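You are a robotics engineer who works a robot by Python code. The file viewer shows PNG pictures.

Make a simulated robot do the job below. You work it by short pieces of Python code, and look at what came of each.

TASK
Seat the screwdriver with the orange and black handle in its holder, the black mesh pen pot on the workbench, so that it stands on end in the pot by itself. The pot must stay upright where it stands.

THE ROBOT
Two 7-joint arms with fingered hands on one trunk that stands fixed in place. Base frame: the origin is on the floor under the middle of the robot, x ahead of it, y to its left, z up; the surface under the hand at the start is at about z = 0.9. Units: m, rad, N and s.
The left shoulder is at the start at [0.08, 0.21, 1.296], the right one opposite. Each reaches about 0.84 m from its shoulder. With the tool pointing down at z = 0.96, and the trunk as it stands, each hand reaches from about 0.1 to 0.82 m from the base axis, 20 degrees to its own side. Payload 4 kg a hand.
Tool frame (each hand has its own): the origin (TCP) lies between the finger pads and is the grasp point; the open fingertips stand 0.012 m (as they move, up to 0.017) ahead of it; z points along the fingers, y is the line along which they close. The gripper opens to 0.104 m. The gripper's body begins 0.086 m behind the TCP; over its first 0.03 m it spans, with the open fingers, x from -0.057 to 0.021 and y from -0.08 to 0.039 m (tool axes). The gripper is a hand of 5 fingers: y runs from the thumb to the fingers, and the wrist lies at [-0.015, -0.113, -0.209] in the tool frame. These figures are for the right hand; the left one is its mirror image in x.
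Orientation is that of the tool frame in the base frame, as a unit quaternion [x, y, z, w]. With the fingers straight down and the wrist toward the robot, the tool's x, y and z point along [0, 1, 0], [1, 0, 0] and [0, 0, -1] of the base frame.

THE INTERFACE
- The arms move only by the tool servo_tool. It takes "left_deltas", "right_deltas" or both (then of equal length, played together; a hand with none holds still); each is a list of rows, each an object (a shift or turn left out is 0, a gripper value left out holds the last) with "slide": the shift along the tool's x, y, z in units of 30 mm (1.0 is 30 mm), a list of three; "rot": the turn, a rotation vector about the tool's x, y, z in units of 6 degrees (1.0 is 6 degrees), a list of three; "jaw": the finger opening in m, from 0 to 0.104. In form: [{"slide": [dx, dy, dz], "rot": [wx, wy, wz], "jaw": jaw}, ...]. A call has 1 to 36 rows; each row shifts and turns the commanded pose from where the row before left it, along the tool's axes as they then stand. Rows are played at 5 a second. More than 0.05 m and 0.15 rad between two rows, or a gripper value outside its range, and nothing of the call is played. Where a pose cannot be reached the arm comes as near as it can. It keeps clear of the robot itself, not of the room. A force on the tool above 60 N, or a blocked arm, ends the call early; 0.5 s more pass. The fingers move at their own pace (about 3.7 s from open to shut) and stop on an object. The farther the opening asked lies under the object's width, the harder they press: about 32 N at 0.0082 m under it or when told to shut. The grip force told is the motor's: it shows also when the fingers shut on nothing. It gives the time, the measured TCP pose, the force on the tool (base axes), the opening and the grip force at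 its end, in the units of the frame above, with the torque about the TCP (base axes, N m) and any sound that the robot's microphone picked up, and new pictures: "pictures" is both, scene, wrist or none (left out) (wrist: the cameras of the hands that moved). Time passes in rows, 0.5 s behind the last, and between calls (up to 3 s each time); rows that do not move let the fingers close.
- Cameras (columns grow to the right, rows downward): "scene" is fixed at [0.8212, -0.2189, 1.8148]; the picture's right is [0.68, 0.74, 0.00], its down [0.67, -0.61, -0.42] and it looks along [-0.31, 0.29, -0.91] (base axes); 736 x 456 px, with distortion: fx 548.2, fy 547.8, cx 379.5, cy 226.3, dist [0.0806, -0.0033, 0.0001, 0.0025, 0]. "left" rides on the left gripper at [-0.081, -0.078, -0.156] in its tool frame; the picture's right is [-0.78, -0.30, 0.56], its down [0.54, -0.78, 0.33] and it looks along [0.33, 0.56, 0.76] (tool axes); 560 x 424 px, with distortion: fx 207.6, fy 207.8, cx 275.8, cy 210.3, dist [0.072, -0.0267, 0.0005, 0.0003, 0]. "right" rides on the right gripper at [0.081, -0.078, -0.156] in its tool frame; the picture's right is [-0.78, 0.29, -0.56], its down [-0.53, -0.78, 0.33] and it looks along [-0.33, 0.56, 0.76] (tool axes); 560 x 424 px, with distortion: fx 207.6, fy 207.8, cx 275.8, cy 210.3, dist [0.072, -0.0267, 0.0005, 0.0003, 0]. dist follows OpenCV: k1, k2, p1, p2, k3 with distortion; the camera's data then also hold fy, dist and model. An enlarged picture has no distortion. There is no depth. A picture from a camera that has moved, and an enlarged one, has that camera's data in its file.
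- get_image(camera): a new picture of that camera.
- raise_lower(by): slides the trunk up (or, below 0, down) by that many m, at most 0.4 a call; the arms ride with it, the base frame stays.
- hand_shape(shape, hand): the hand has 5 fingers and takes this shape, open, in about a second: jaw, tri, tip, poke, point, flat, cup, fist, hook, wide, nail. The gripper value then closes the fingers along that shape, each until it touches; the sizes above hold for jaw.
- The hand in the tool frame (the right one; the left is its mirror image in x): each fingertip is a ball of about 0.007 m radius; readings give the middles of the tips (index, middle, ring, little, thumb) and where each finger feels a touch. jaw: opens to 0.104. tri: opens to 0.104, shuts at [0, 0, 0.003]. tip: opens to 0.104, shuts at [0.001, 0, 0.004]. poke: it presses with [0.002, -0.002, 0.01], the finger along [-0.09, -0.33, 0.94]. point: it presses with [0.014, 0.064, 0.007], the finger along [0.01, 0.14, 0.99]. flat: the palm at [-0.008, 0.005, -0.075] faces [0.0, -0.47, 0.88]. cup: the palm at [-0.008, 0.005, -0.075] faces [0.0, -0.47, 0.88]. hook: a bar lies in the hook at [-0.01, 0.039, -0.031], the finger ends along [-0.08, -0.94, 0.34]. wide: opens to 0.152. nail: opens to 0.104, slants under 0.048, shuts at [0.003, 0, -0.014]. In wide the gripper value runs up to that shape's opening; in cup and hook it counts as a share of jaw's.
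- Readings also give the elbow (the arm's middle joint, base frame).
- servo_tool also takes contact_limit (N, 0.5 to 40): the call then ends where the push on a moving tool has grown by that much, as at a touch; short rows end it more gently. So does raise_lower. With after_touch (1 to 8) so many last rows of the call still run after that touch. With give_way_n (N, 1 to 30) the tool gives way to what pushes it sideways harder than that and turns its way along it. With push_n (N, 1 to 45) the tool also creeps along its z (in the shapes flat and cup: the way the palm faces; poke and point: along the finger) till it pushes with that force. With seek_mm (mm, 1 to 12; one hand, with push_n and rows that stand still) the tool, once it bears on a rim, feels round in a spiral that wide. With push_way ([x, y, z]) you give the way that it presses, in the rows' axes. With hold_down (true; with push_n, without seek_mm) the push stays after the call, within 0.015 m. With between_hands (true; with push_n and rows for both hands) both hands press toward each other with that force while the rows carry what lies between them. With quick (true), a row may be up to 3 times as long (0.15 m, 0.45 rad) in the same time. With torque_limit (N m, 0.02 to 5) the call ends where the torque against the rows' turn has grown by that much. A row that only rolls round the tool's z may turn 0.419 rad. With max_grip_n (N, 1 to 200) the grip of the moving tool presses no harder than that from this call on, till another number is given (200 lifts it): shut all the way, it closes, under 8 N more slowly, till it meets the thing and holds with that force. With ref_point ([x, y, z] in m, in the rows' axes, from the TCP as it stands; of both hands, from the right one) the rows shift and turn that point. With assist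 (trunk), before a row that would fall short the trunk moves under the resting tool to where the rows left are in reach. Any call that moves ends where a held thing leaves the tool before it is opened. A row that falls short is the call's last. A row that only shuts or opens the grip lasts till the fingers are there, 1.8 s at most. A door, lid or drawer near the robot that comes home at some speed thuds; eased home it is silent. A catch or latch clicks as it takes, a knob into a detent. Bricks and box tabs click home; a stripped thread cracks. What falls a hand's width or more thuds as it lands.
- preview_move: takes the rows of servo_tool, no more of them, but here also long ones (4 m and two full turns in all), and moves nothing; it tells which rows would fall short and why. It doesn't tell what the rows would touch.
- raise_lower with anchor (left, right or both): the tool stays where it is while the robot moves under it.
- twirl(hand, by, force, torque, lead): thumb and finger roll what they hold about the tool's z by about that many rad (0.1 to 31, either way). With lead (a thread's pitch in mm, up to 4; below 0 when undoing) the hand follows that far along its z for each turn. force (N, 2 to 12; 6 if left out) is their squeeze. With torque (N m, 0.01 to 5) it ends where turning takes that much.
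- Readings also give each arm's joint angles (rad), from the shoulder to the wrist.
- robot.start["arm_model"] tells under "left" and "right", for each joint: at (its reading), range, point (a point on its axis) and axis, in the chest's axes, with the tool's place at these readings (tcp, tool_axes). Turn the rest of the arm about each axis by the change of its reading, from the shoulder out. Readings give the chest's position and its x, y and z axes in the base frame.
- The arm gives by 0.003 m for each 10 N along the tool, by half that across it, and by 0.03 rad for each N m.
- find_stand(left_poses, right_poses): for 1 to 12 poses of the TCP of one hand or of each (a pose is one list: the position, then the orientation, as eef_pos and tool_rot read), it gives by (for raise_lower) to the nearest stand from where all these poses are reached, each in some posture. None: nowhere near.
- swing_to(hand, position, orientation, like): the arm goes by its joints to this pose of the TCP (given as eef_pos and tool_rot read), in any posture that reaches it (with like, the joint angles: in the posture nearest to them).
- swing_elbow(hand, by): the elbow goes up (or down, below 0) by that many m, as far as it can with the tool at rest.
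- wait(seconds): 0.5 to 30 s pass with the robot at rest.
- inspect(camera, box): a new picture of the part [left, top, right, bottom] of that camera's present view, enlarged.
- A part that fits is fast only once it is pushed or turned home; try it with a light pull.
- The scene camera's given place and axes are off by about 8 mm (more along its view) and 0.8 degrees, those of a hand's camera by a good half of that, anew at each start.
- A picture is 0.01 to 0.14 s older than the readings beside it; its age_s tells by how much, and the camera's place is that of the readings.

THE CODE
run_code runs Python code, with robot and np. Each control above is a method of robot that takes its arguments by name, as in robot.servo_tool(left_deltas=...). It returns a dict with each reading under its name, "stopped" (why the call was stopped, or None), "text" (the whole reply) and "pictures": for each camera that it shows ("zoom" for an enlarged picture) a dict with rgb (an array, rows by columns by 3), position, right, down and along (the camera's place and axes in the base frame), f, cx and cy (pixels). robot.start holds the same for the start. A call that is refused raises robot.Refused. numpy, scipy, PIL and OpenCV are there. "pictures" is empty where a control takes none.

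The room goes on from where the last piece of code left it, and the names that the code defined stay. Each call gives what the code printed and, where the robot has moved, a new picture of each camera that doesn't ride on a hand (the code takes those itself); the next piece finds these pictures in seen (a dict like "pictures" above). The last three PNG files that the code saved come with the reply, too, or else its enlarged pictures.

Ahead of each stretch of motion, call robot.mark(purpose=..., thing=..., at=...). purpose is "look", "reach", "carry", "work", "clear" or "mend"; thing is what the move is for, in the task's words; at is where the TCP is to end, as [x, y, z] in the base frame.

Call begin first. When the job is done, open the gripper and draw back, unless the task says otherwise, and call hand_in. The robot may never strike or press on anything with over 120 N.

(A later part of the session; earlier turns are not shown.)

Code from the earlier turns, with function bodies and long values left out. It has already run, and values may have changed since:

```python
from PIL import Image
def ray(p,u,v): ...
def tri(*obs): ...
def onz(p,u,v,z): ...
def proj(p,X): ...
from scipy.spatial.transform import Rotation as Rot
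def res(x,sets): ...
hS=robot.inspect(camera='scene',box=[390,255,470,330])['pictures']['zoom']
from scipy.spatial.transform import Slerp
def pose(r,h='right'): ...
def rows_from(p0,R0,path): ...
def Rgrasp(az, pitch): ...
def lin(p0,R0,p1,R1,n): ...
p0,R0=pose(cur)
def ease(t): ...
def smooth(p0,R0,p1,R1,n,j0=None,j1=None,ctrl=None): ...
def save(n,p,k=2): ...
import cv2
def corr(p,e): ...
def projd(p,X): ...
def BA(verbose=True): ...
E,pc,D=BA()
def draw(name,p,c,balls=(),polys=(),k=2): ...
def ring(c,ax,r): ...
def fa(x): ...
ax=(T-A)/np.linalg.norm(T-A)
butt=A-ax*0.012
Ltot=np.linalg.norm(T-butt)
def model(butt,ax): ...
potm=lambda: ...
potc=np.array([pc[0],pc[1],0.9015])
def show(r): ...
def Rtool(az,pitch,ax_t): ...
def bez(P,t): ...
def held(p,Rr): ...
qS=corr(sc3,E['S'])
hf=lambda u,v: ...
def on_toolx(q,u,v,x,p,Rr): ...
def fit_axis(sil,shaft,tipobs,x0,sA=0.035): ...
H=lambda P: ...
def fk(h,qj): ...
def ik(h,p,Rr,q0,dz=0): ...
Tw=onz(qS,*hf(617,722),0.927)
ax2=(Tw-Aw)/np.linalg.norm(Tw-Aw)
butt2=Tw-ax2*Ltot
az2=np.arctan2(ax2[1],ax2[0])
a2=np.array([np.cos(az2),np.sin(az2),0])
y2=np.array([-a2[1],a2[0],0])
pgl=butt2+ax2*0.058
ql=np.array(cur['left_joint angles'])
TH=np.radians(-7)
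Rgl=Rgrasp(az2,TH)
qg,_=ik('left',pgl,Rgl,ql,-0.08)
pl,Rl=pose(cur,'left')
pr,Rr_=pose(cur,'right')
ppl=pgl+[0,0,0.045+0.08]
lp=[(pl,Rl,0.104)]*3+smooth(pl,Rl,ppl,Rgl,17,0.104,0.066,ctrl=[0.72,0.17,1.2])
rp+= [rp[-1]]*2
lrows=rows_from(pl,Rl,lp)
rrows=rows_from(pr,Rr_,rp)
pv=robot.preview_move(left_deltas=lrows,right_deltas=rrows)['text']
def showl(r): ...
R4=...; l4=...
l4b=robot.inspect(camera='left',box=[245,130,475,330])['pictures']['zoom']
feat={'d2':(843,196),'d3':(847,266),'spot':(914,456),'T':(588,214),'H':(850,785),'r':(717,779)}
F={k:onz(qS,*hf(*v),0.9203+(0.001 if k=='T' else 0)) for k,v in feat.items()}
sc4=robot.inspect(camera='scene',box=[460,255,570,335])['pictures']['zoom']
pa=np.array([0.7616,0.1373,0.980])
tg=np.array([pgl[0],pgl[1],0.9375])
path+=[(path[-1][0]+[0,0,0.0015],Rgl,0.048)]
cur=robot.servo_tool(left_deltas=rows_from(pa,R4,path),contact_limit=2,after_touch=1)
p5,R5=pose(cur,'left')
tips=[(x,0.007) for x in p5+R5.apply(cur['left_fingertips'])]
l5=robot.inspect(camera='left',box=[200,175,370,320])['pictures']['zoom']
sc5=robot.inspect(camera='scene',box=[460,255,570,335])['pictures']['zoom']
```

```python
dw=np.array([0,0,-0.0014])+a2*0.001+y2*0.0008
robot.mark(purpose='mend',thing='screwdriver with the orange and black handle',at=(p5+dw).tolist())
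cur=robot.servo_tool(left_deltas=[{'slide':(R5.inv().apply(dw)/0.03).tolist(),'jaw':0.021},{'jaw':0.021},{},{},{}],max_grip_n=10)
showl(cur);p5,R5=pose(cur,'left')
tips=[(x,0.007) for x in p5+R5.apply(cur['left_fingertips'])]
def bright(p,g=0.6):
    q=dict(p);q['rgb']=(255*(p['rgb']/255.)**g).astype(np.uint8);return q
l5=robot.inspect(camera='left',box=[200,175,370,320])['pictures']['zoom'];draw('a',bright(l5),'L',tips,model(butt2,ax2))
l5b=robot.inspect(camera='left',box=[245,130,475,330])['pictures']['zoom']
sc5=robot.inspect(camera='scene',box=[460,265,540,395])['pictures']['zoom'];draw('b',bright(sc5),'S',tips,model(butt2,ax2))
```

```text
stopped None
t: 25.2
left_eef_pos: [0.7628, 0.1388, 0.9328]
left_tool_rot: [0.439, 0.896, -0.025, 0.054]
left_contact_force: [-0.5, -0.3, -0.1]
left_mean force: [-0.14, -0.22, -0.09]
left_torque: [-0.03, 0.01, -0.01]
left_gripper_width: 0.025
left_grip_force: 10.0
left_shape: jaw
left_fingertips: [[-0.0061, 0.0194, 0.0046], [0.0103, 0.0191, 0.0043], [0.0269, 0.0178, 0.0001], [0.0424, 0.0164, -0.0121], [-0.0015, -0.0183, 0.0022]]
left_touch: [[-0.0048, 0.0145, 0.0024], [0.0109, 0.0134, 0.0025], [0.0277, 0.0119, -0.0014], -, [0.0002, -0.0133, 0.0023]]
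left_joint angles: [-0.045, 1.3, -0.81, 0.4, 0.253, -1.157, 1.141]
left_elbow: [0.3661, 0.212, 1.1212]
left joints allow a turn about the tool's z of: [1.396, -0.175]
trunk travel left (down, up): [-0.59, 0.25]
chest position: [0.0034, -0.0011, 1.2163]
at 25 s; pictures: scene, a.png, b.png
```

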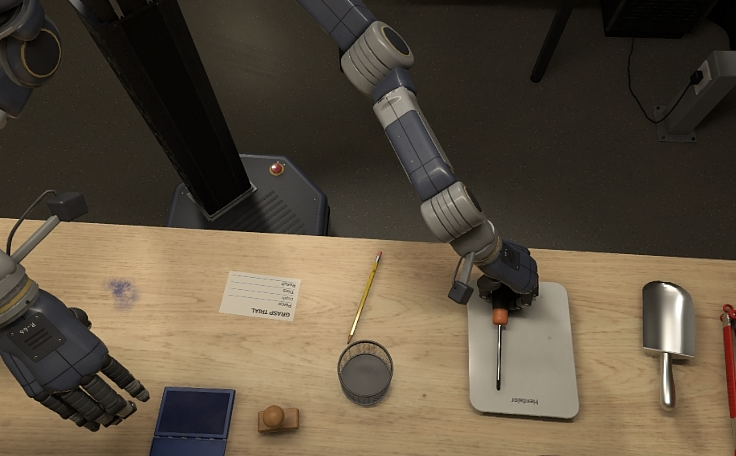

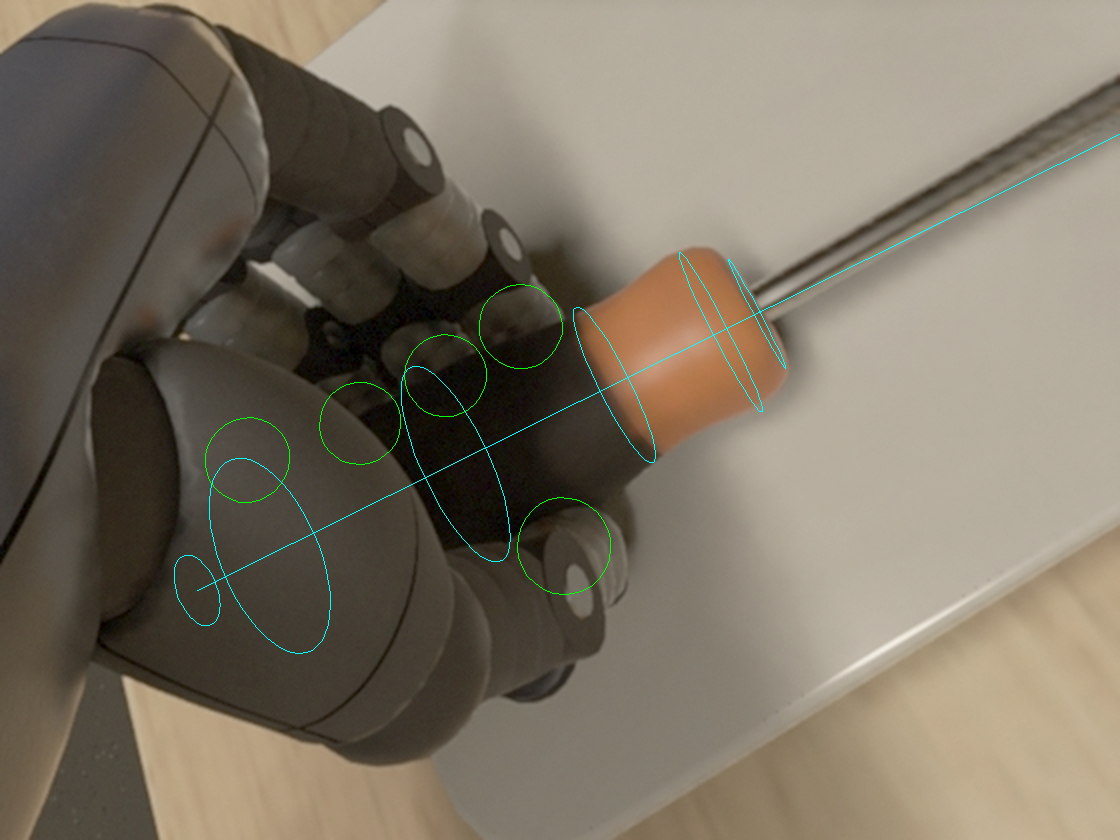

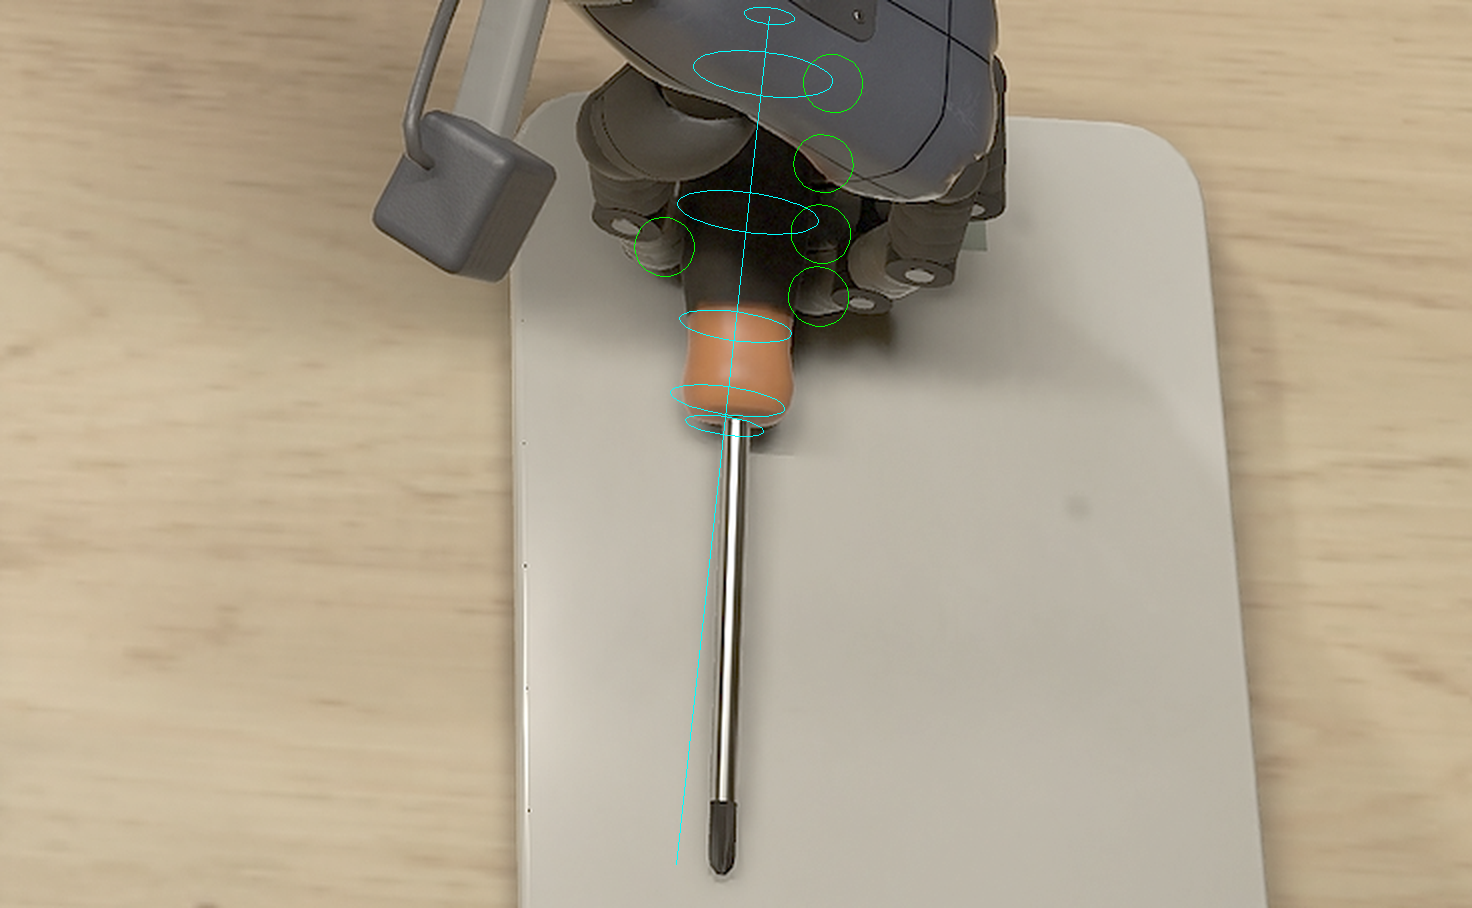

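```python
p6=p5+[0,0,0.02]
robot.mark(purpose='carry',thing='screwdriver with the orange and black handle',at=p6.tolist())
cur=robot.servo_tool(left_deltas=rows_from(p5,R5,smooth(p5,R5,p6,R5,5)))
showl(cur);p6,R6=pose(cur,'left')
l6=robot.inspect(camera='left',box=[200,175,370,320])['pictures']['zoom']
l6b=robot.inspect(camera='left',box=[245,130,475,330])['pictures']['zoom']
def grid(name,rows_):
    Image.fromarray(np.vstack([np.hstack([bright(p)['rgb'] for p in r]) for r in rows_])).save(name+'.png')
grid('g',[[l5,l6],[l5b,l6b]])
def orange(p):
    h=cv2.cvtColor(p['rgb'],cv2.COLOR_RGB2HSV);m=(h[...,0]<13)&(h[...,1]>150)&(h[...,2]>50);ys,xs=np.nonzero(m);return round(xs.mean(),1),round(ys.mean(),1),m.sum()
print(orange(l5),orange(l6))
```

```text
stopped None
t: 26.6
left_eef_pos: [0.7626, 0.1383, 0.9523]
left_tool_rot: [0.439, 0.896, -0.025, 0.053]
left_contact_force: [-0.3, -1.4, -0.2]
left_torque: [0.01, 0.01, -0.03]
left_gripper_width: 0.0249
left_grip_force: 10.2
left_shape: jaw
left_fingertips: [[-0.005, 0.0201, 0.004], [0.0103, 0.0191, 0.0043], [0.0284, 0.0168, -0.0002], [0.0424, 0.0164, -0.0121], [-0.0011, -0.0183, 0.0022]]
left_touch: [[-0.0048, 0.0139, 0.0017], [0.0115, 0.0136, 0.002], [0.0261, 0.0122, -0.0016], -, [-0.0001, -0.0132, 0.0016]]
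left_joint angles: [-0.038, 1.325, -0.799, 0.428, 0.257, -1.201, 1.124]
left_elbow: [0.369, 0.2121, 1.1289]
left joints allow a turn about the tool's z of: [1.396, -0.175]
trunk travel left (down, up): [-0.59, 0.25]
chest position: [0.0036, -0.001, 1.2163]
(np.float64(340.6), np.float64(173.9), np.int64(6133)) (np.float64(341.3), np.float64(173.6), np.int64(6104))
at 27 s; pictures: scene, g.png
```

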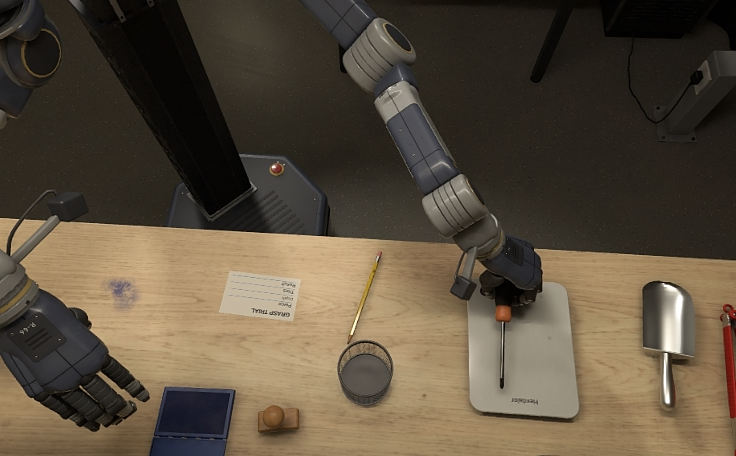

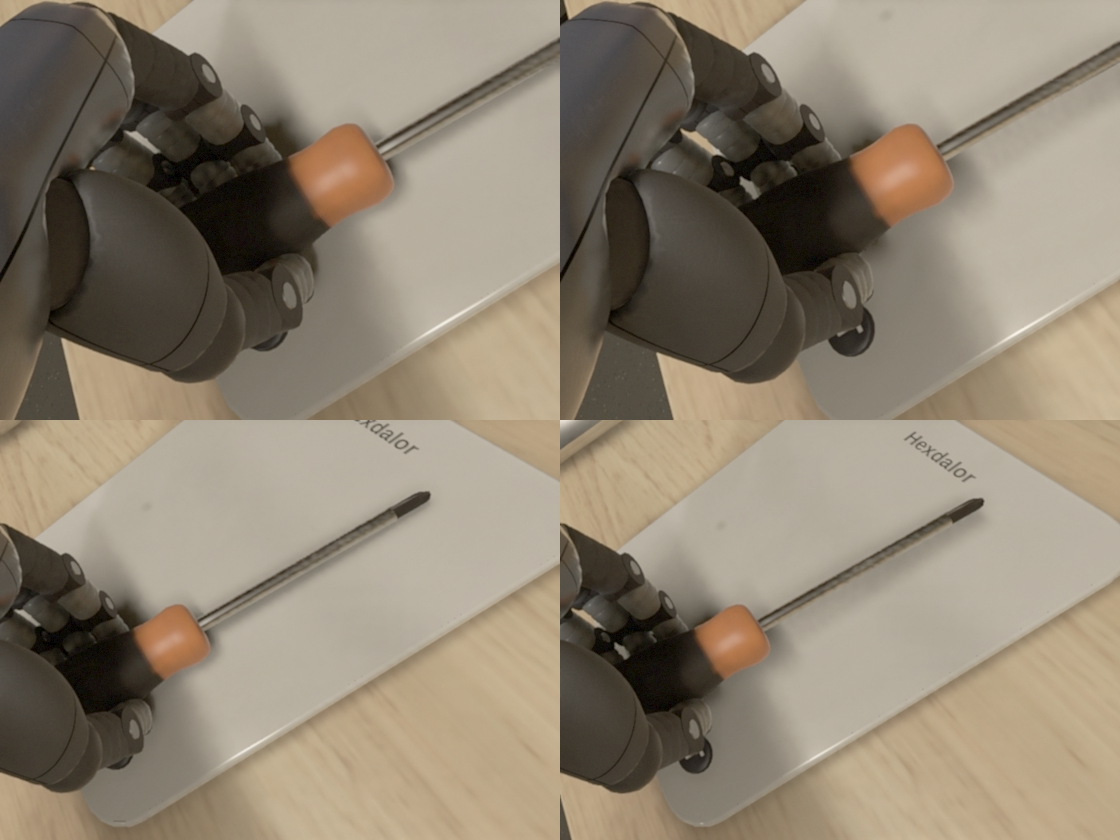

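```python
def tippx(p):
    g=cv2.cvtColor(p['rgb'],cv2.COLOR_RGB2GRAY);m=g<55;m[:,:330]=0;m[200:]=0;ys,xs=np.nonzero(m);k=xs*0.87-ys*0.5;i=k>k.max()-2;return xs[i].mean().round(1),ys[i].mean().round(1)
l6c=robot.inspect(camera='left',box=[245,130,475,330])['pictures']['zoom']
cur=robot.wait(seconds=2);showl(cur);p6,R6=pose(cur,'left')
l7=robot.inspect(camera='left',box=[200,175,370,320])['pictures']['zoom']
l7b=robot.inspect(camera='left',box=[245,130,475,330])['pictures']['zoom']
print([tippx(p) for p in (l5b,l6b,l6c,l7b)],orange(l7))
grid('g',[[l6,l7],[l6b,l7b]])
sc7=robot.inspect(camera='scene',box=[460,265,540,395])['pictures']['zoom'];save('b',bright(sc7),2)
r7=robot.inspect(camera='right',box=[20,0,180,120])['pictures']['zoom'];save('c',r7,2)
```

```text
stopped None
t: 28.6
left_eef_pos: [0.7626, 0.1385, 0.952]
left_tool_rot: [0.438, 0.897, -0.025, 0.054]
left_contact_force: [-0.4, -0.5, -1.1]
left_mean force: [-0.04, 0.14, -0.78]
left_torque: [0.0, 0.03, -0.01]
left_gripper_width: 0.0239
left_grip_force: 9.9
left_shape: jaw
left_fingertips: [[-0.005, 0.0201, 0.004], [0.0103, 0.0191, 0.0043], [0.0265, 0.0178, 0.0014], [0.0424, 0.0164, -0.0121], [0.0001, -0.0175, 0.0029]]
left_touch: [[-0.0049, 0.0142, 0.0022], [0.0098, 0.0141, 0.001], [0.0266, 0.0121, -0.0017], -, [0.001, -0.0136, 0.0022]]
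left_joint angles: [-0.038, 1.325, -0.799, 0.426, 0.257, -1.201, 1.124]
left_elbow: [0.369, 0.2121, 1.1289]
trunk travel left (down, up): [-0.59, 0.25]
chest position: [0.0036, -0.0009, 1.2163]
[(np.float64(412.5), np.float64(27.0)), (np.float64(420.6), np.float64(76.7)), (np.float64(422.0), np.float64(80.2)), (np.float64(422.9), np.float64(80.4))] (np.float64(342.4), np.float64(175.2), np.int64(6067))
at 29 s; pictures: scene, g.png, b.png, c.png
```

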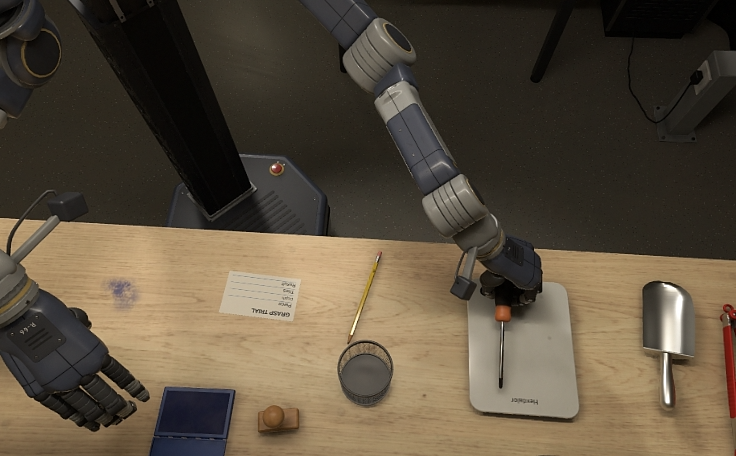

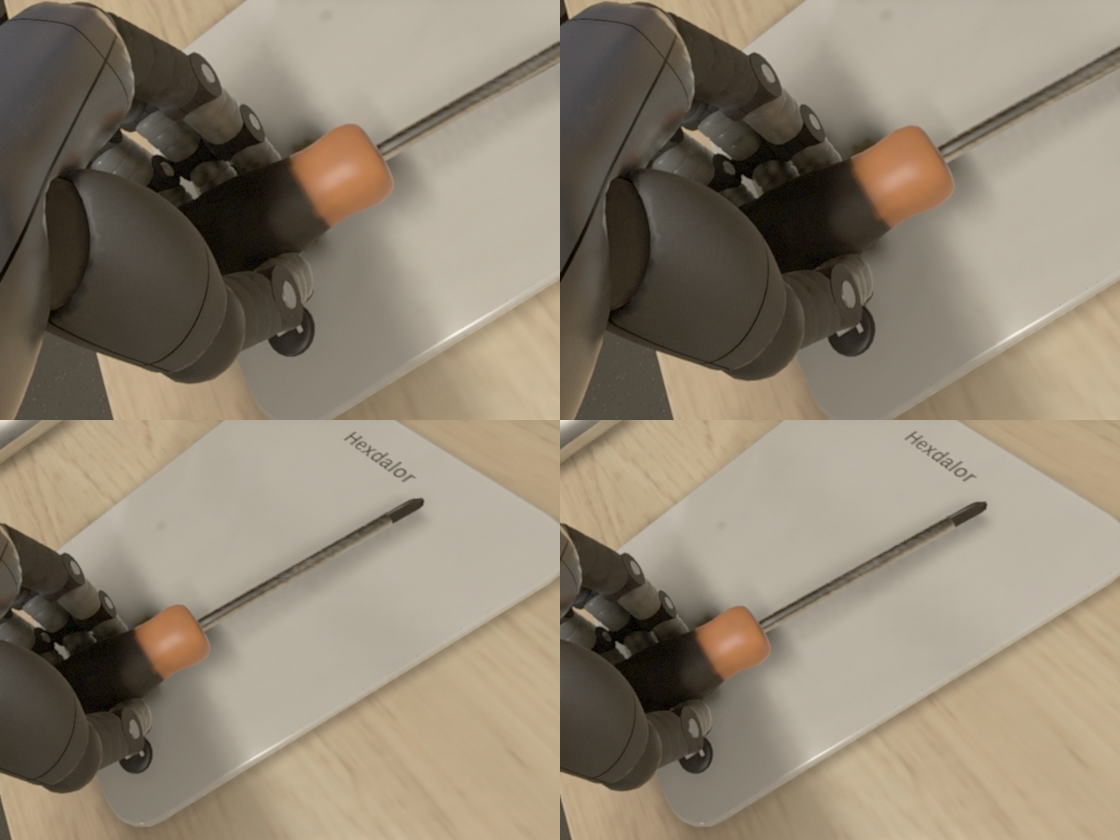

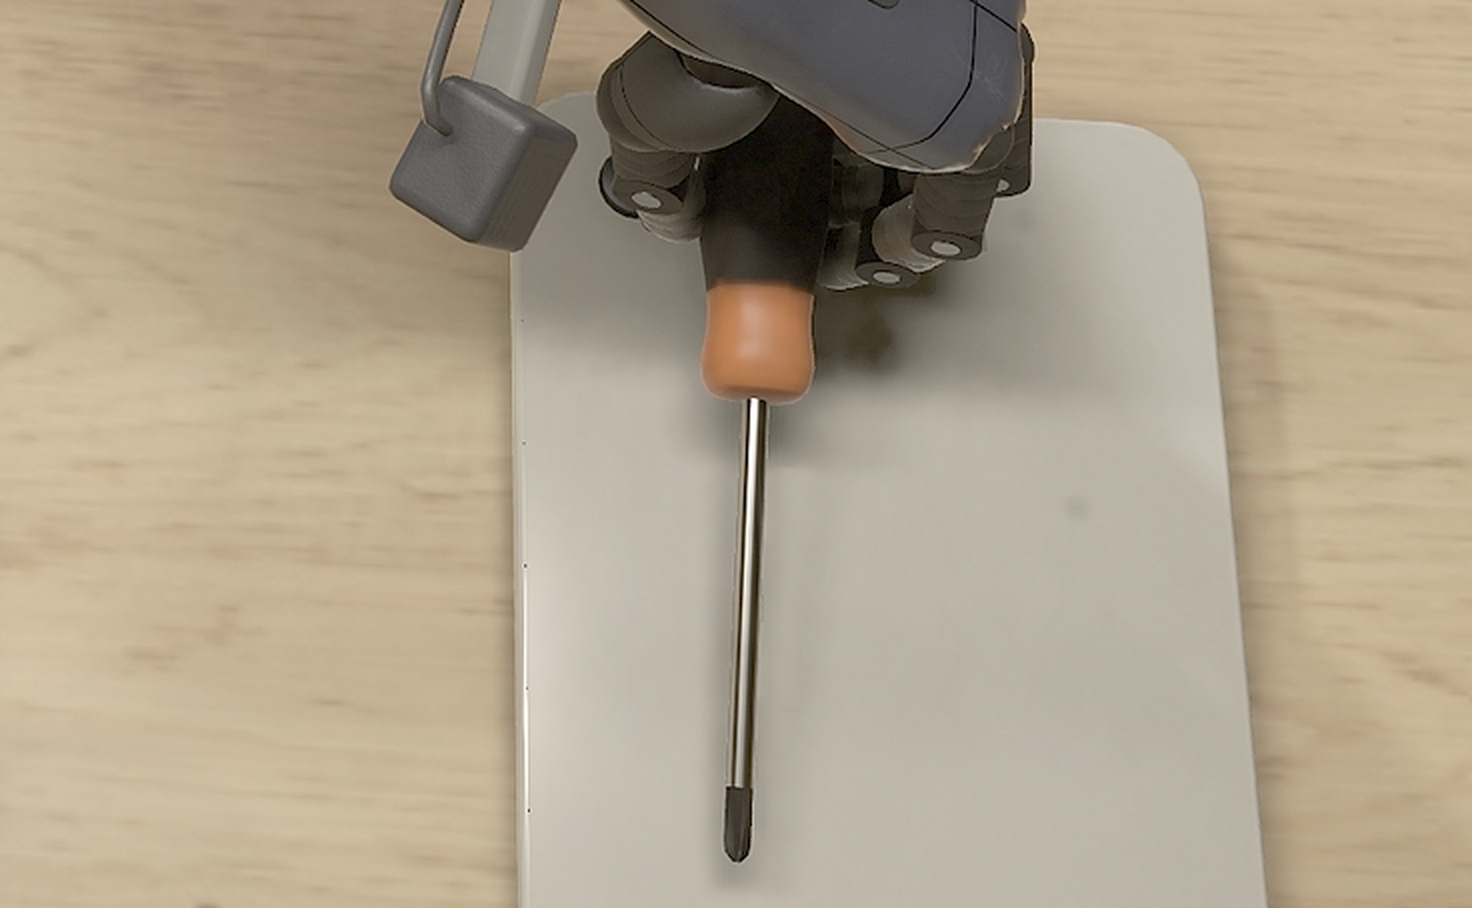

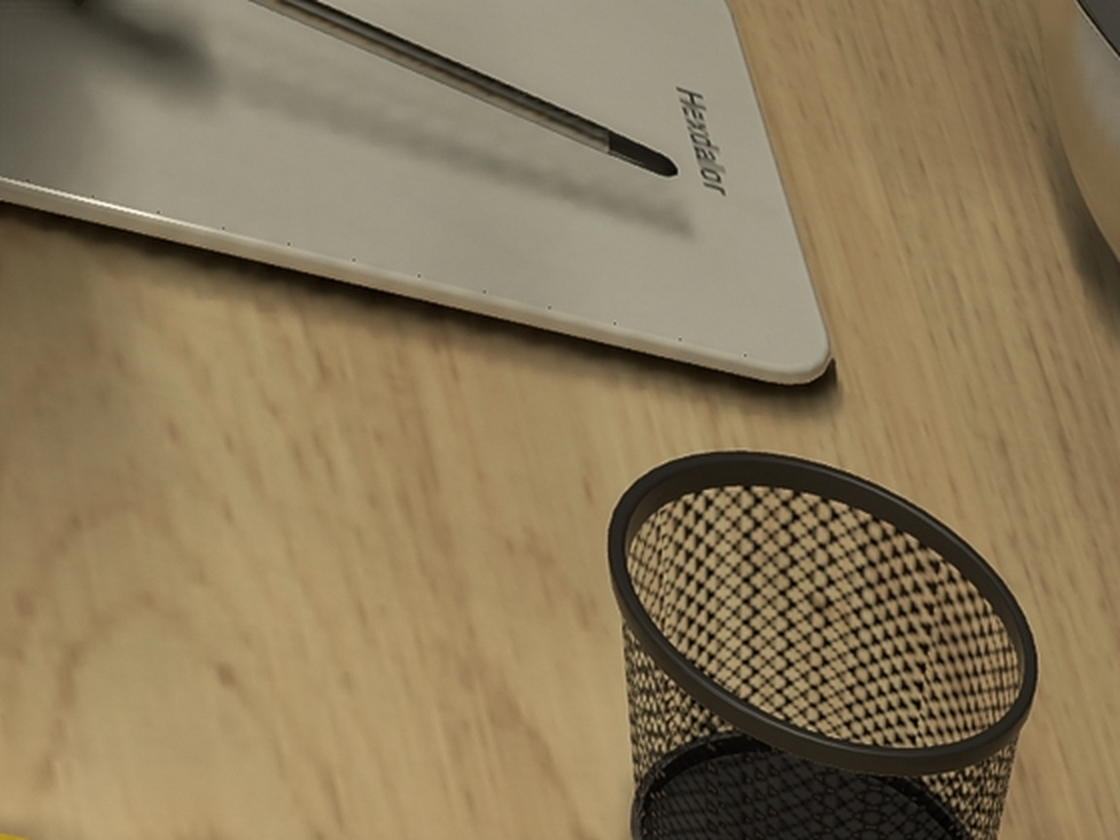

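```python
qa=corr(l7b,E['L']);qb=corr(sc7,E['S']);qc=corr(r7,E['R']);qd=corr(l7,E['L'])
b7,a7=fit_axis([],[(qa,[(215,199),(300,152)]),(qb,H([(756,410),(747,600)])),(qc,H([(290,3),(450,72)])),(qd,[(390,150)])],[(qa,(426,84)),(qb,hf(736,861)),(qc,hf(677,172))],np.r_[0.75,0.155,0.957,0.858,0.03,0.942])
tip_t=R6.inv().apply(b7+a7*Ltot-p6);ax_t=R6.inv().apply(a7);print(tip_t,ax_t,tip_t-ax_t*0.1445)
af=np.radians(-140);adir=np.array([np.cos(af),np.sin(af),0])
Re=Rtool(af,np.radians(74),ax_t);tipE=potc+[0,0,0.125]-adir*0.002
tipw=p6+R6.apply(tip_t);pe=tipE-Re.apply(tip_t)
sl=Slerp([0,1],Rot.concatenate([R6,Re]));n=28;path=[]
for t in np.arange(1,n+1)/n:
    e=ease(t);Rr=sl(min(1,e));pp=bez([p6,p6+[0,-0.01,0.12],pe+[0.015,0.08,0.0],pe],e);tp=pp+Rr.apply(tip_t)
    path.append((pp,Rr));print(tp,pp,round(np.hypot(*(tp-potc)[:2]),3),pp+Rr.apply([-0.081,-0.078,-0.156]))
rows=rows_from(p6,R6,path)
print(max(np.linalg.norm(r['rot']) for r in rows)*np.radians(6),max(np.linalg.norm(r['slide']) for r in rows)*0.03)
Rf=Rtool(af,np.radians(59),ax_t);pf=potc+adir*0.034+[0,0,0.003]-Rf.apply(tip_t)
print(robot.preview_move(left_deltas=rows_from(p6,R6,path+lin(pe,Re,pf,Rf,5)))['text'])
```

```text
cost 25.697622186955122 A [0.7447 0.1541 0.9609] tip [0.8569 0.0318 0.9381] ax [ 0.6701 -0.7297 -0.1363] az -47.43945485125213 pitch 7.835760270314622
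[-0.1395  0.0087  0.0307] [-0.9643  0.0792  0.2529] [-0.0002 -0.0027 -0.0058]
[0.8564 0.0313 0.939 ] [0.7626 0.1384 0.9533] 0.207 [0.7383 0.0407 1.1172]
[0.8547 0.0297 0.9414] [0.7626 0.138  0.9572] 0.205 [0.7366 0.0384 1.1197]
[0.8521 0.027  0.9453] [0.7626 0.1372 0.9634] 0.201 [0.7339 0.0347 1.1236]
[0.8484 0.0232 0.9504] [0.7626 0.1357 0.9717] 0.196 [0.7301 0.0296 1.1287]
[0.8437 0.0184 0.9564] [0.7625 0.1335 0.9817] 0.189 [0.7253 0.023  1.1346]
[0.8382 0.0125 0.9631] [0.7624 0.1301 0.9932] 0.181 [0.7194 0.0151 1.1412]
[0.8317 0.0056 0.9703] [0.7623 0.1255 1.0058] 0.172 [0.7125 0.006  1.148 ]
[ 0.8244 -0.0023  0.9776] [0.7621 0.1195 1.0194] 0.161 [ 0.7046 -0.0043  1.1549]
[ 0.8165 -0.0109  0.9848] [0.7618 0.112  1.0335] 0.15 [ 0.6958 -0.0154  1.1615]
[ 0.8079 -0.0202  0.9919] [0.7614 0.103  1.0479] 0.137 [ 0.6861 -0.0273  1.1677]
[ 0.799  -0.0299  0.9985] [0.7609 0.0925 1.0622] 0.124 [ 0.6759 -0.0395  1.1733]
[ 0.7897 -0.0397  1.0046] [0.7603 0.0806 1.0762] 0.11 [ 0.6651 -0.0517  1.1782]
[ 0.7804 -0.0495  1.0101] [0.7595 0.0676 1.0896] 0.097 [ 0.6541 -0.0638  1.1823]
[ 0.7712 -0.0589  1.0149] [0.7587 0.0538 1.1022] 0.084 [ 0.643  -0.0753  1.1855]
[ 0.7623 -0.0679  1.019 ] [0.7577 0.0393 1.1137] 0.071 [ 0.632  -0.086   1.1879]
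[ 0.7538 -0.0761  1.0224] [0.7565 0.0246 1.1241] 0.06 [ 0.6214 -0.0957  1.1894]
[ 0.7459 -0.0834  1.025 ] [0.7553 0.0098 1.1331] 0.049 [ 0.6113 -0.1042  1.1901]
[ 0.7386 -0.0898  1.0269] [ 0.754  -0.0045  1.1408] 0.039 [ 0.6019 -0.1115  1.1902]
[ 0.7322 -0.0952  1.0282] [ 0.7526 -0.0183  1.1472] 0.031 [ 0.5934 -0.1174  1.1896]
[ 0.7265 -0.0996  1.029 ] [ 0.7511 -0.0311  1.1522] 0.024 [ 0.5857 -0.1221  1.1886]
[ 0.7217 -0.103   1.0292] [ 0.7497 -0.0428  1.156 ] 0.018 [ 0.579  -0.1257  1.1871]
[ 0.7177 -0.1056  1.0291] [ 0.7483 -0.0532  1.1587] 0.013 [ 0.5733 -0.1282  1.1855]
[ 0.7144 -0.1075  1.0287] [ 0.747  -0.0622  1.1605] 0.009 [ 0.5685 -0.1298  1.1837]
[ 0.7118 -0.1087  1.0282] [ 0.7458 -0.0697  1.1615] 0.007 [ 0.5646 -0.1307  1.182 ]
[ 0.7098 -0.1095  1.0276] [ 0.7449 -0.0756  1.1621] 0.004 [ 0.5617 -0.1312  1.1805]
[ 0.7085 -0.11    1.027 ] [ 0.7441 -0.0799  1.1623] 0.003 [ 0.5596 -0.1313  1.1792]
[ 0.7077 -0.1102  1.0266] [ 0.7436 -0.0825  1.1624] 0.002 [ 0.5583 -0.1314  1.1785]
[ 0.7074 -0.1102  1.0265] [ 0.7435 -0.0834  1.1624] 0.002 [ 0.5579 -0.1314  1.1782]
0.10185397795557367 0.018735871057652696
every row is in reach
left fingertips at the last pose, as now bent (base frame): [[0.752, -0.1, 1.017], [0.761, -0.094, 1.028], [0.768, -0.088, 1.042], [0.77, -0.086, 1.062], [0.732, -0.069, 1.024]]
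at 29 s; pictures: scene
```

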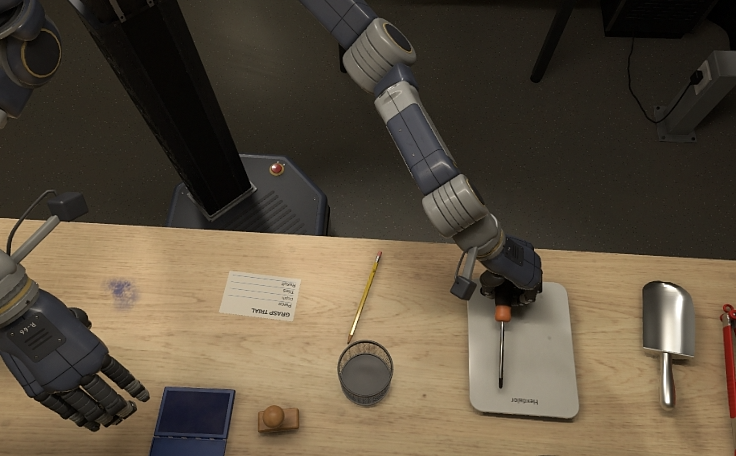

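```python
robot.mark(purpose='carry',thing='screwdriver with the orange and black handle',at=pe.tolist())
cur=robot.servo_tool(left_deltas=rows)
showl(cur);p8,R8=pose(cur,'left');print(pe,p8,np.degrees((Re.inv()*R8).as_rotvec()))
l8b=robot.inspect(camera='left',box=[245,130,475,330])['pictures']['zoom']
l8=robot.inspect(camera='left',box=[200,175,370,320])['pictures']['zoom']
sc8=robot.inspect(camera='scene',box=[320,300,480,430])['pictures']['zoom']
r8=robot.inspect(camera='right',box=[60,0,220,150])['pictures']['zoom']
draw('a',l8b,'L',[],held(p8,R8)+potm());draw('b',sc8,'S',[],held(p8,R8)+potm());draw('c',r8,'R',[],held(p8,R8)+potm())
```

```text
stopped None
t: 34.5
left_eef_pos: [0.7433, -0.0828, 1.1631]
left_tool_rot: [0.827, 0.265, 0.459, -0.19]
left_contact_force: [0.2, -0.3, -0.5]
left_torque: [0.01, -0.02, -0.04]
left_gripper_width: 0.0241
left_grip_force: 10.4
left_shape: jaw
left_fingertips: [[-0.0075, 0.0193, 0.0038], [0.0103, 0.0191, 0.0043], [0.0277, 0.0182, -0.0003], [0.0424, 0.0164, -0.0121], [-0.0009, -0.018, 0.0024]]
left_touch: [[-0.0077, 0.0152, 0.002], [0.0105, 0.0138, 0.0032], [0.0272, 0.0132, -0.0012], -, [-0.0002, -0.0129, 0.002]]
left_joint angles: [-0.335, 1.578, -1.103, 0.595, 0.323, -1.093, -0.335]
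left_elbow: [0.3703, 0.1288, 1.2075]
left joints allow a turn about the tool's z of: [0.349, -1.222]
trunk travel left (down, up): [-0.59, 0.25]
chest position: [0.0038, -0.0027, 1.2147]
[ 0.7435 -0.0834  1.1624] [ 0.7433 -0.0828  1.1631] [-0.3488  0.2177  0.0473]
at 35 s; pictures: scene, a.png, b.png, c.png
```

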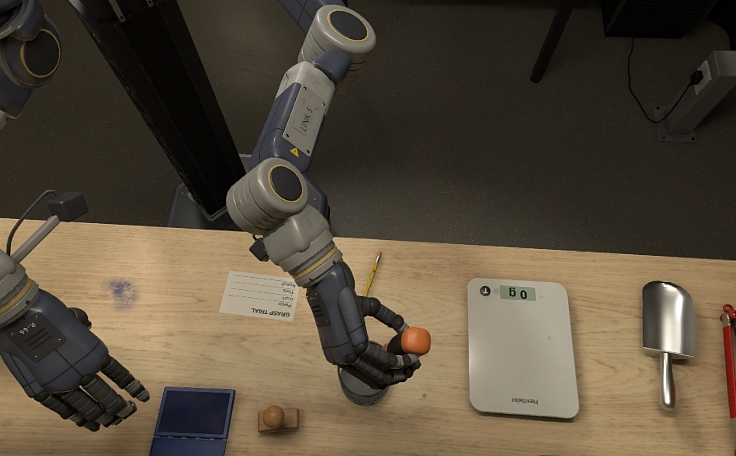

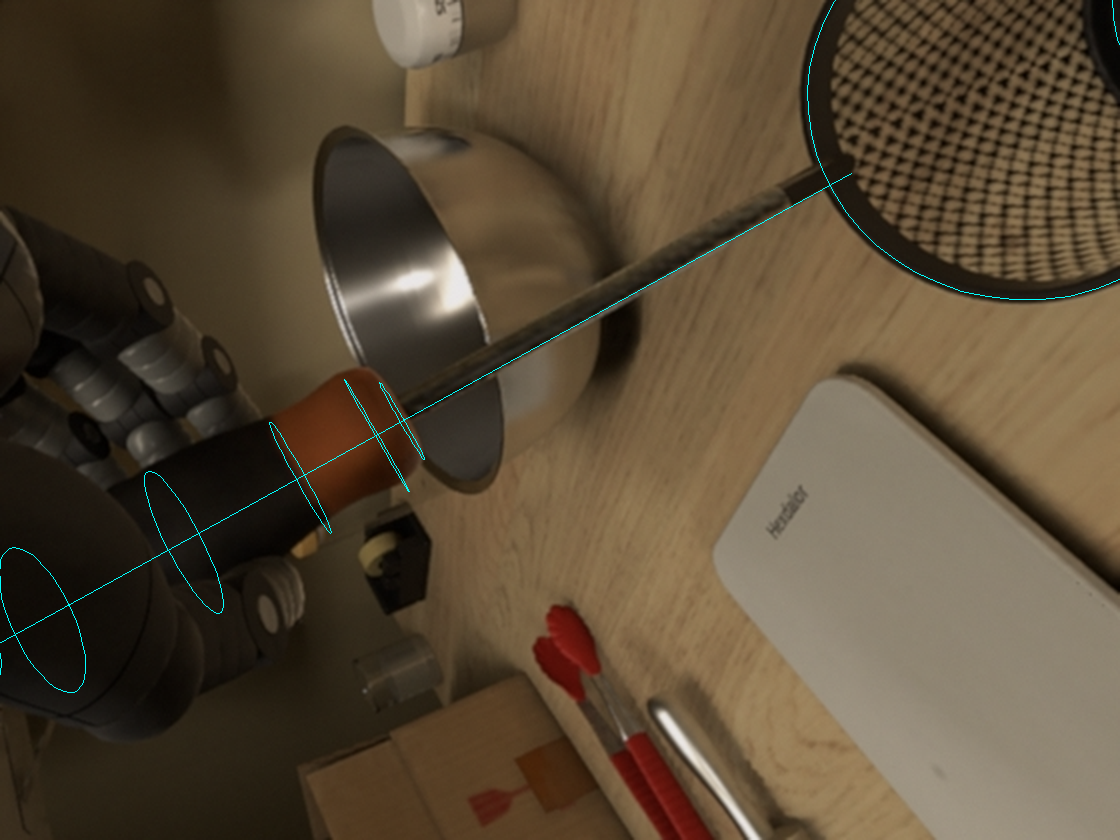

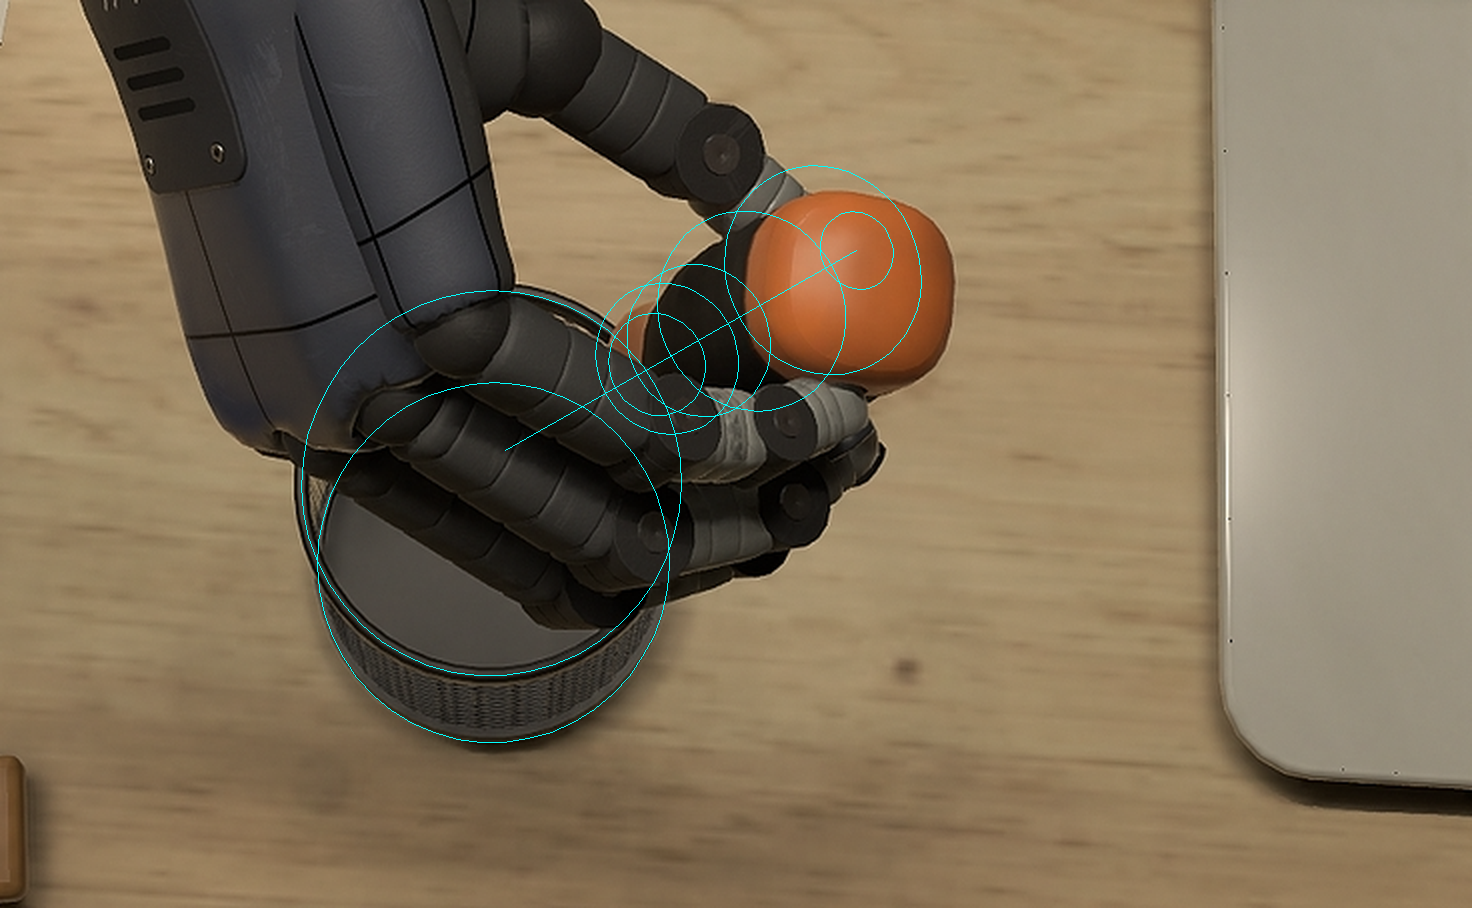

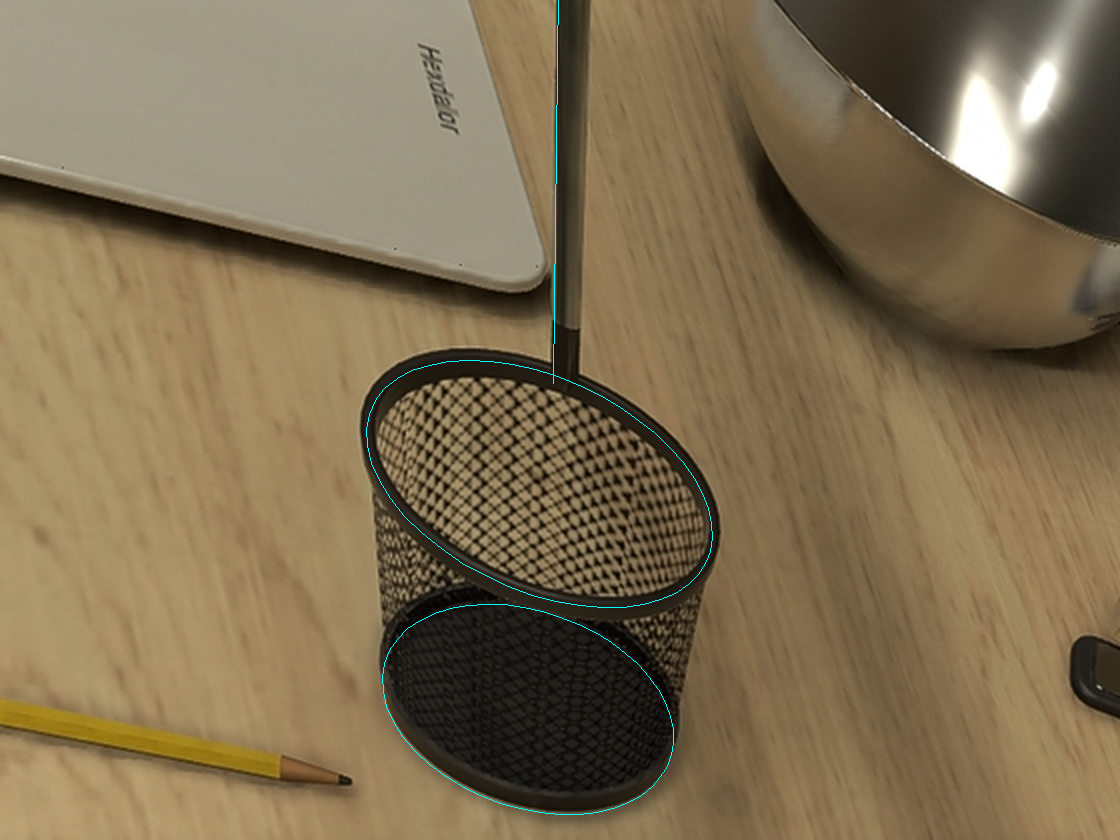

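```python
qa=corr(l8b,E['L']);qb=corr(sc8,E['S']);qc=corr(r8,E['R'])
b8,a8=fit_axis([],[(qa,H([(420,399),(600,297),(780,197),(300,472)])),(qb,H([(853,288)])),(qc,H([(572,10),(567,320)]))],[(qa,hf(855,160)),(qc,hf(565,391))],np.r_[0.75,-0.08,1.18,0.708,-0.11,1.027])
tip_t=R8.inv().apply(b8+a8*Ltot-p8);ax_t=R8.inv().apply(a8);print(tip_t,ax_t,tip_t-ax_t*0.1445)
# handle profile from the first top view
qh=corr(hS,E['S'])
for (ul,ur,v) in ((305,422,215),(308,417,260),(314,408,302),(315,405,330),(312,407,360),(313,405,380)):
    o,d=ray(qh,(ul+ur)/2,v);M=np.column_stack([d,-ax]);tt=np.linalg.lstsq(M,butt-o,rcond=None)[0]
    print('s',round(tt[1],4),'r',round((ur-ul)/2/hS['f']*tt[0]*(d@qh['along']),4))
l8p=robot.inspect(camera='left',box=[395,60,560,225])['pictures']['zoom'];draw('a',bright(l8p),'L',[],held(p8,R8)+potm())
for pi in (58,59,60,61):
    Rf=Rtool(af,np.radians(pi),ax_t);tf=potc+adir*0.034+[0,0,0.003];pf=tf-Rf.apply(tip_t);d=Rf.apply(ax_t)
    rimp=np.array([pc[0],pc[1],pc[2]])-adir*pc[3];v=rimp-tf
    print(pi,'rim s',Ltot+v@d,'dist to axis',np.linalg.norm(np.cross(v,d)),pf,(pf+Rf.apply(cur['left_fingertips']))[:,2])
```

```text
cost 1.8448884374695902 A [ 0.7465 -0.0802  1.1862] tip [ 0.7079 -0.1121  1.0263] ax [-0.2304 -0.1904 -0.9543] az -140.43749392753244 pitch 72.60993540138536
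[-0.1408  0.0111  0.0297] [-0.9711  0.0766  0.2261] [-0.0005  0.0001 -0.003 ]
s 0.0489 r 0.0166
s 0.062 r 0.0154
s 0.0741 r 0.0132
s 0.0821 r 0.0126
s 0.0906 r 0.0132
s 0.0963 r 0.0128
58 rim s 0.08463548362330463 dist to axis 0.012838562203140452 [ 0.7403 -0.0826  1.0253] [1.0161 1.0283 1.0439 1.0627 1.024 ]
59 rim s 0.0848775120275394 dist to axis 0.01489514593107493 [ 0.7387 -0.0839  1.0266] [1.0174 1.0298 1.0456 1.0644 1.0254]
60 rim s 0.08515539590476816 dist to axis 0.01694719245326618 [ 0.737  -0.0853  1.0279] [1.0187 1.0313 1.0472 1.0661 1.0268]
61 rim s 0.08546905060886993 dist to axis 0.018994076696465106 [ 0.7354 -0.0867  1.0292] [1.0199 1.0328 1.0488 1.0677 1.0281]
at 35 s; pictures: a.png
```

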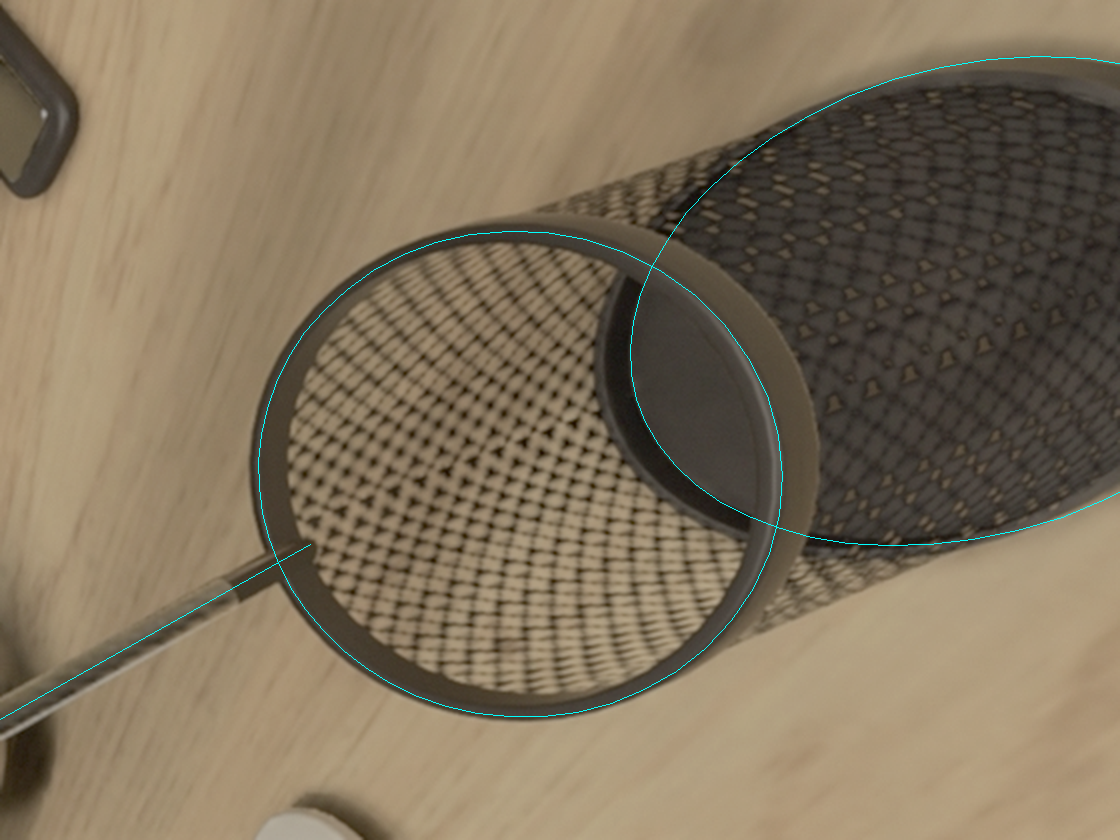

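```python
Rf=Rtool(af,np.radians(60.3),ax_t);tf=potc+adir*0.033;tf[2]=0.906
t8=p8+R8.apply(tip_t);sl=Slerp([0,1],Rot.concatenate([R8,Rf]));n=20;path=[];cl=[]
RIM=ring([pc[0],pc[1],pc[2]],[0,0,1],pc[3])
for t in np.arange(1,n+1)/n:
    e=min(1,ease(t));Rr=sl(e);tp=t8+(tf-t8)*e;path.append((tp-Rr.apply(tip_t),Rr));d=Rr.apply(ax_t)
    cl.append(np.linalg.norm(np.cross(RIM-tp,d),axis=1).min())
print(np.array(cl));assert min(cl)>0.0155
pf=path[-1][0]
robot.mark(purpose='carry',thing='screwdriver with the orange and black handle',at=pf.tolist())
cur=robot.servo_tool(left_deltas=rows_from(p8,R8,path)+[{},{},{}],contact_limit=3)
showl(cur);p9,R9=pose(cur,'left');print(pf,p9,np.degrees((Rf.inv()*R9).as_rotvec()),'tip',p9+R9.apply(tip_t),tf)
l9=robot.inspect(camera='left',box=[245,130,475,330])['pictures']['zoom']
sc9=robot.inspect(camera='scene',box=[320,315,450,420])['pictures']['zoom']
r9=robot.inspect(camera='right',box=[70,20,200,155])['pictures']['zoom']
draw('a',bright(l9,0.5),'L',[],held(p9,R9)+potm());draw('b',bright(sc9),'S',[],held(p9,R9)+potm());draw('c',bright(r9,0.5),'R',[],held(p9,R9)+potm())
```

```text
[0.03   0.0299 0.0298 0.0298 0.0299 0.0302 0.0307 0.0316 0.0327 0.0341
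 0.0358 0.0334 0.0307 0.028  0.0253 0.0228 0.0207 0.019  0.0178 0.0174]
stopped None
t: 41.1
left_eef_pos: [0.7359, -0.0863, 1.0295]
left_tool_rot: [0.872, 0.28, 0.369, -0.157]
left_contact_force: [-0.4, 1.0, -0.7]
left_mean force: [-0.43, 0.29, -0.51]
left_torque: [0.02, 0.0, 0.0]
left_gripper_width: 0.0244
left_grip_force: 9.5
left_shape: jaw
left_fingertips: [[-0.0059, 0.0193, 0.0043], [0.0103, 0.0191, 0.0043], [0.0272, 0.0189, 0.0001], [0.0424, 0.0164, -0.0121], [0.0004, -0.018, 0.0022]]
left_touch: [[-0.0061, 0.0145, 0.0018], [0.0111, 0.0138, 0.0025], [0.0261, 0.0125, -0.0007], -, [0.0013, -0.0132, 0.0015]]
left_joint angles: [-0.304, 1.388, -1.075, 0.585, 0.372, -0.977, -0.237]
left_elbow: [0.3639, 0.1366, 1.1513]
left joints allow a turn about the tool's z of: [0.349, -1.047]
trunk travel left (down, up): [-0.59, 0.25]
chest position: [0.0039, -0.0025, 1.2148]
[ 0.7373 -0.0851  1.0298] [ 0.7359 -0.0863  1.0295] [0.126  0.0491 0.2788] tip [ 0.6788 -0.1333  0.9056] [ 0.6806 -0.1327  0.906 ]
at 41 s; pictures: scene, a.png, b.png, c.png
```

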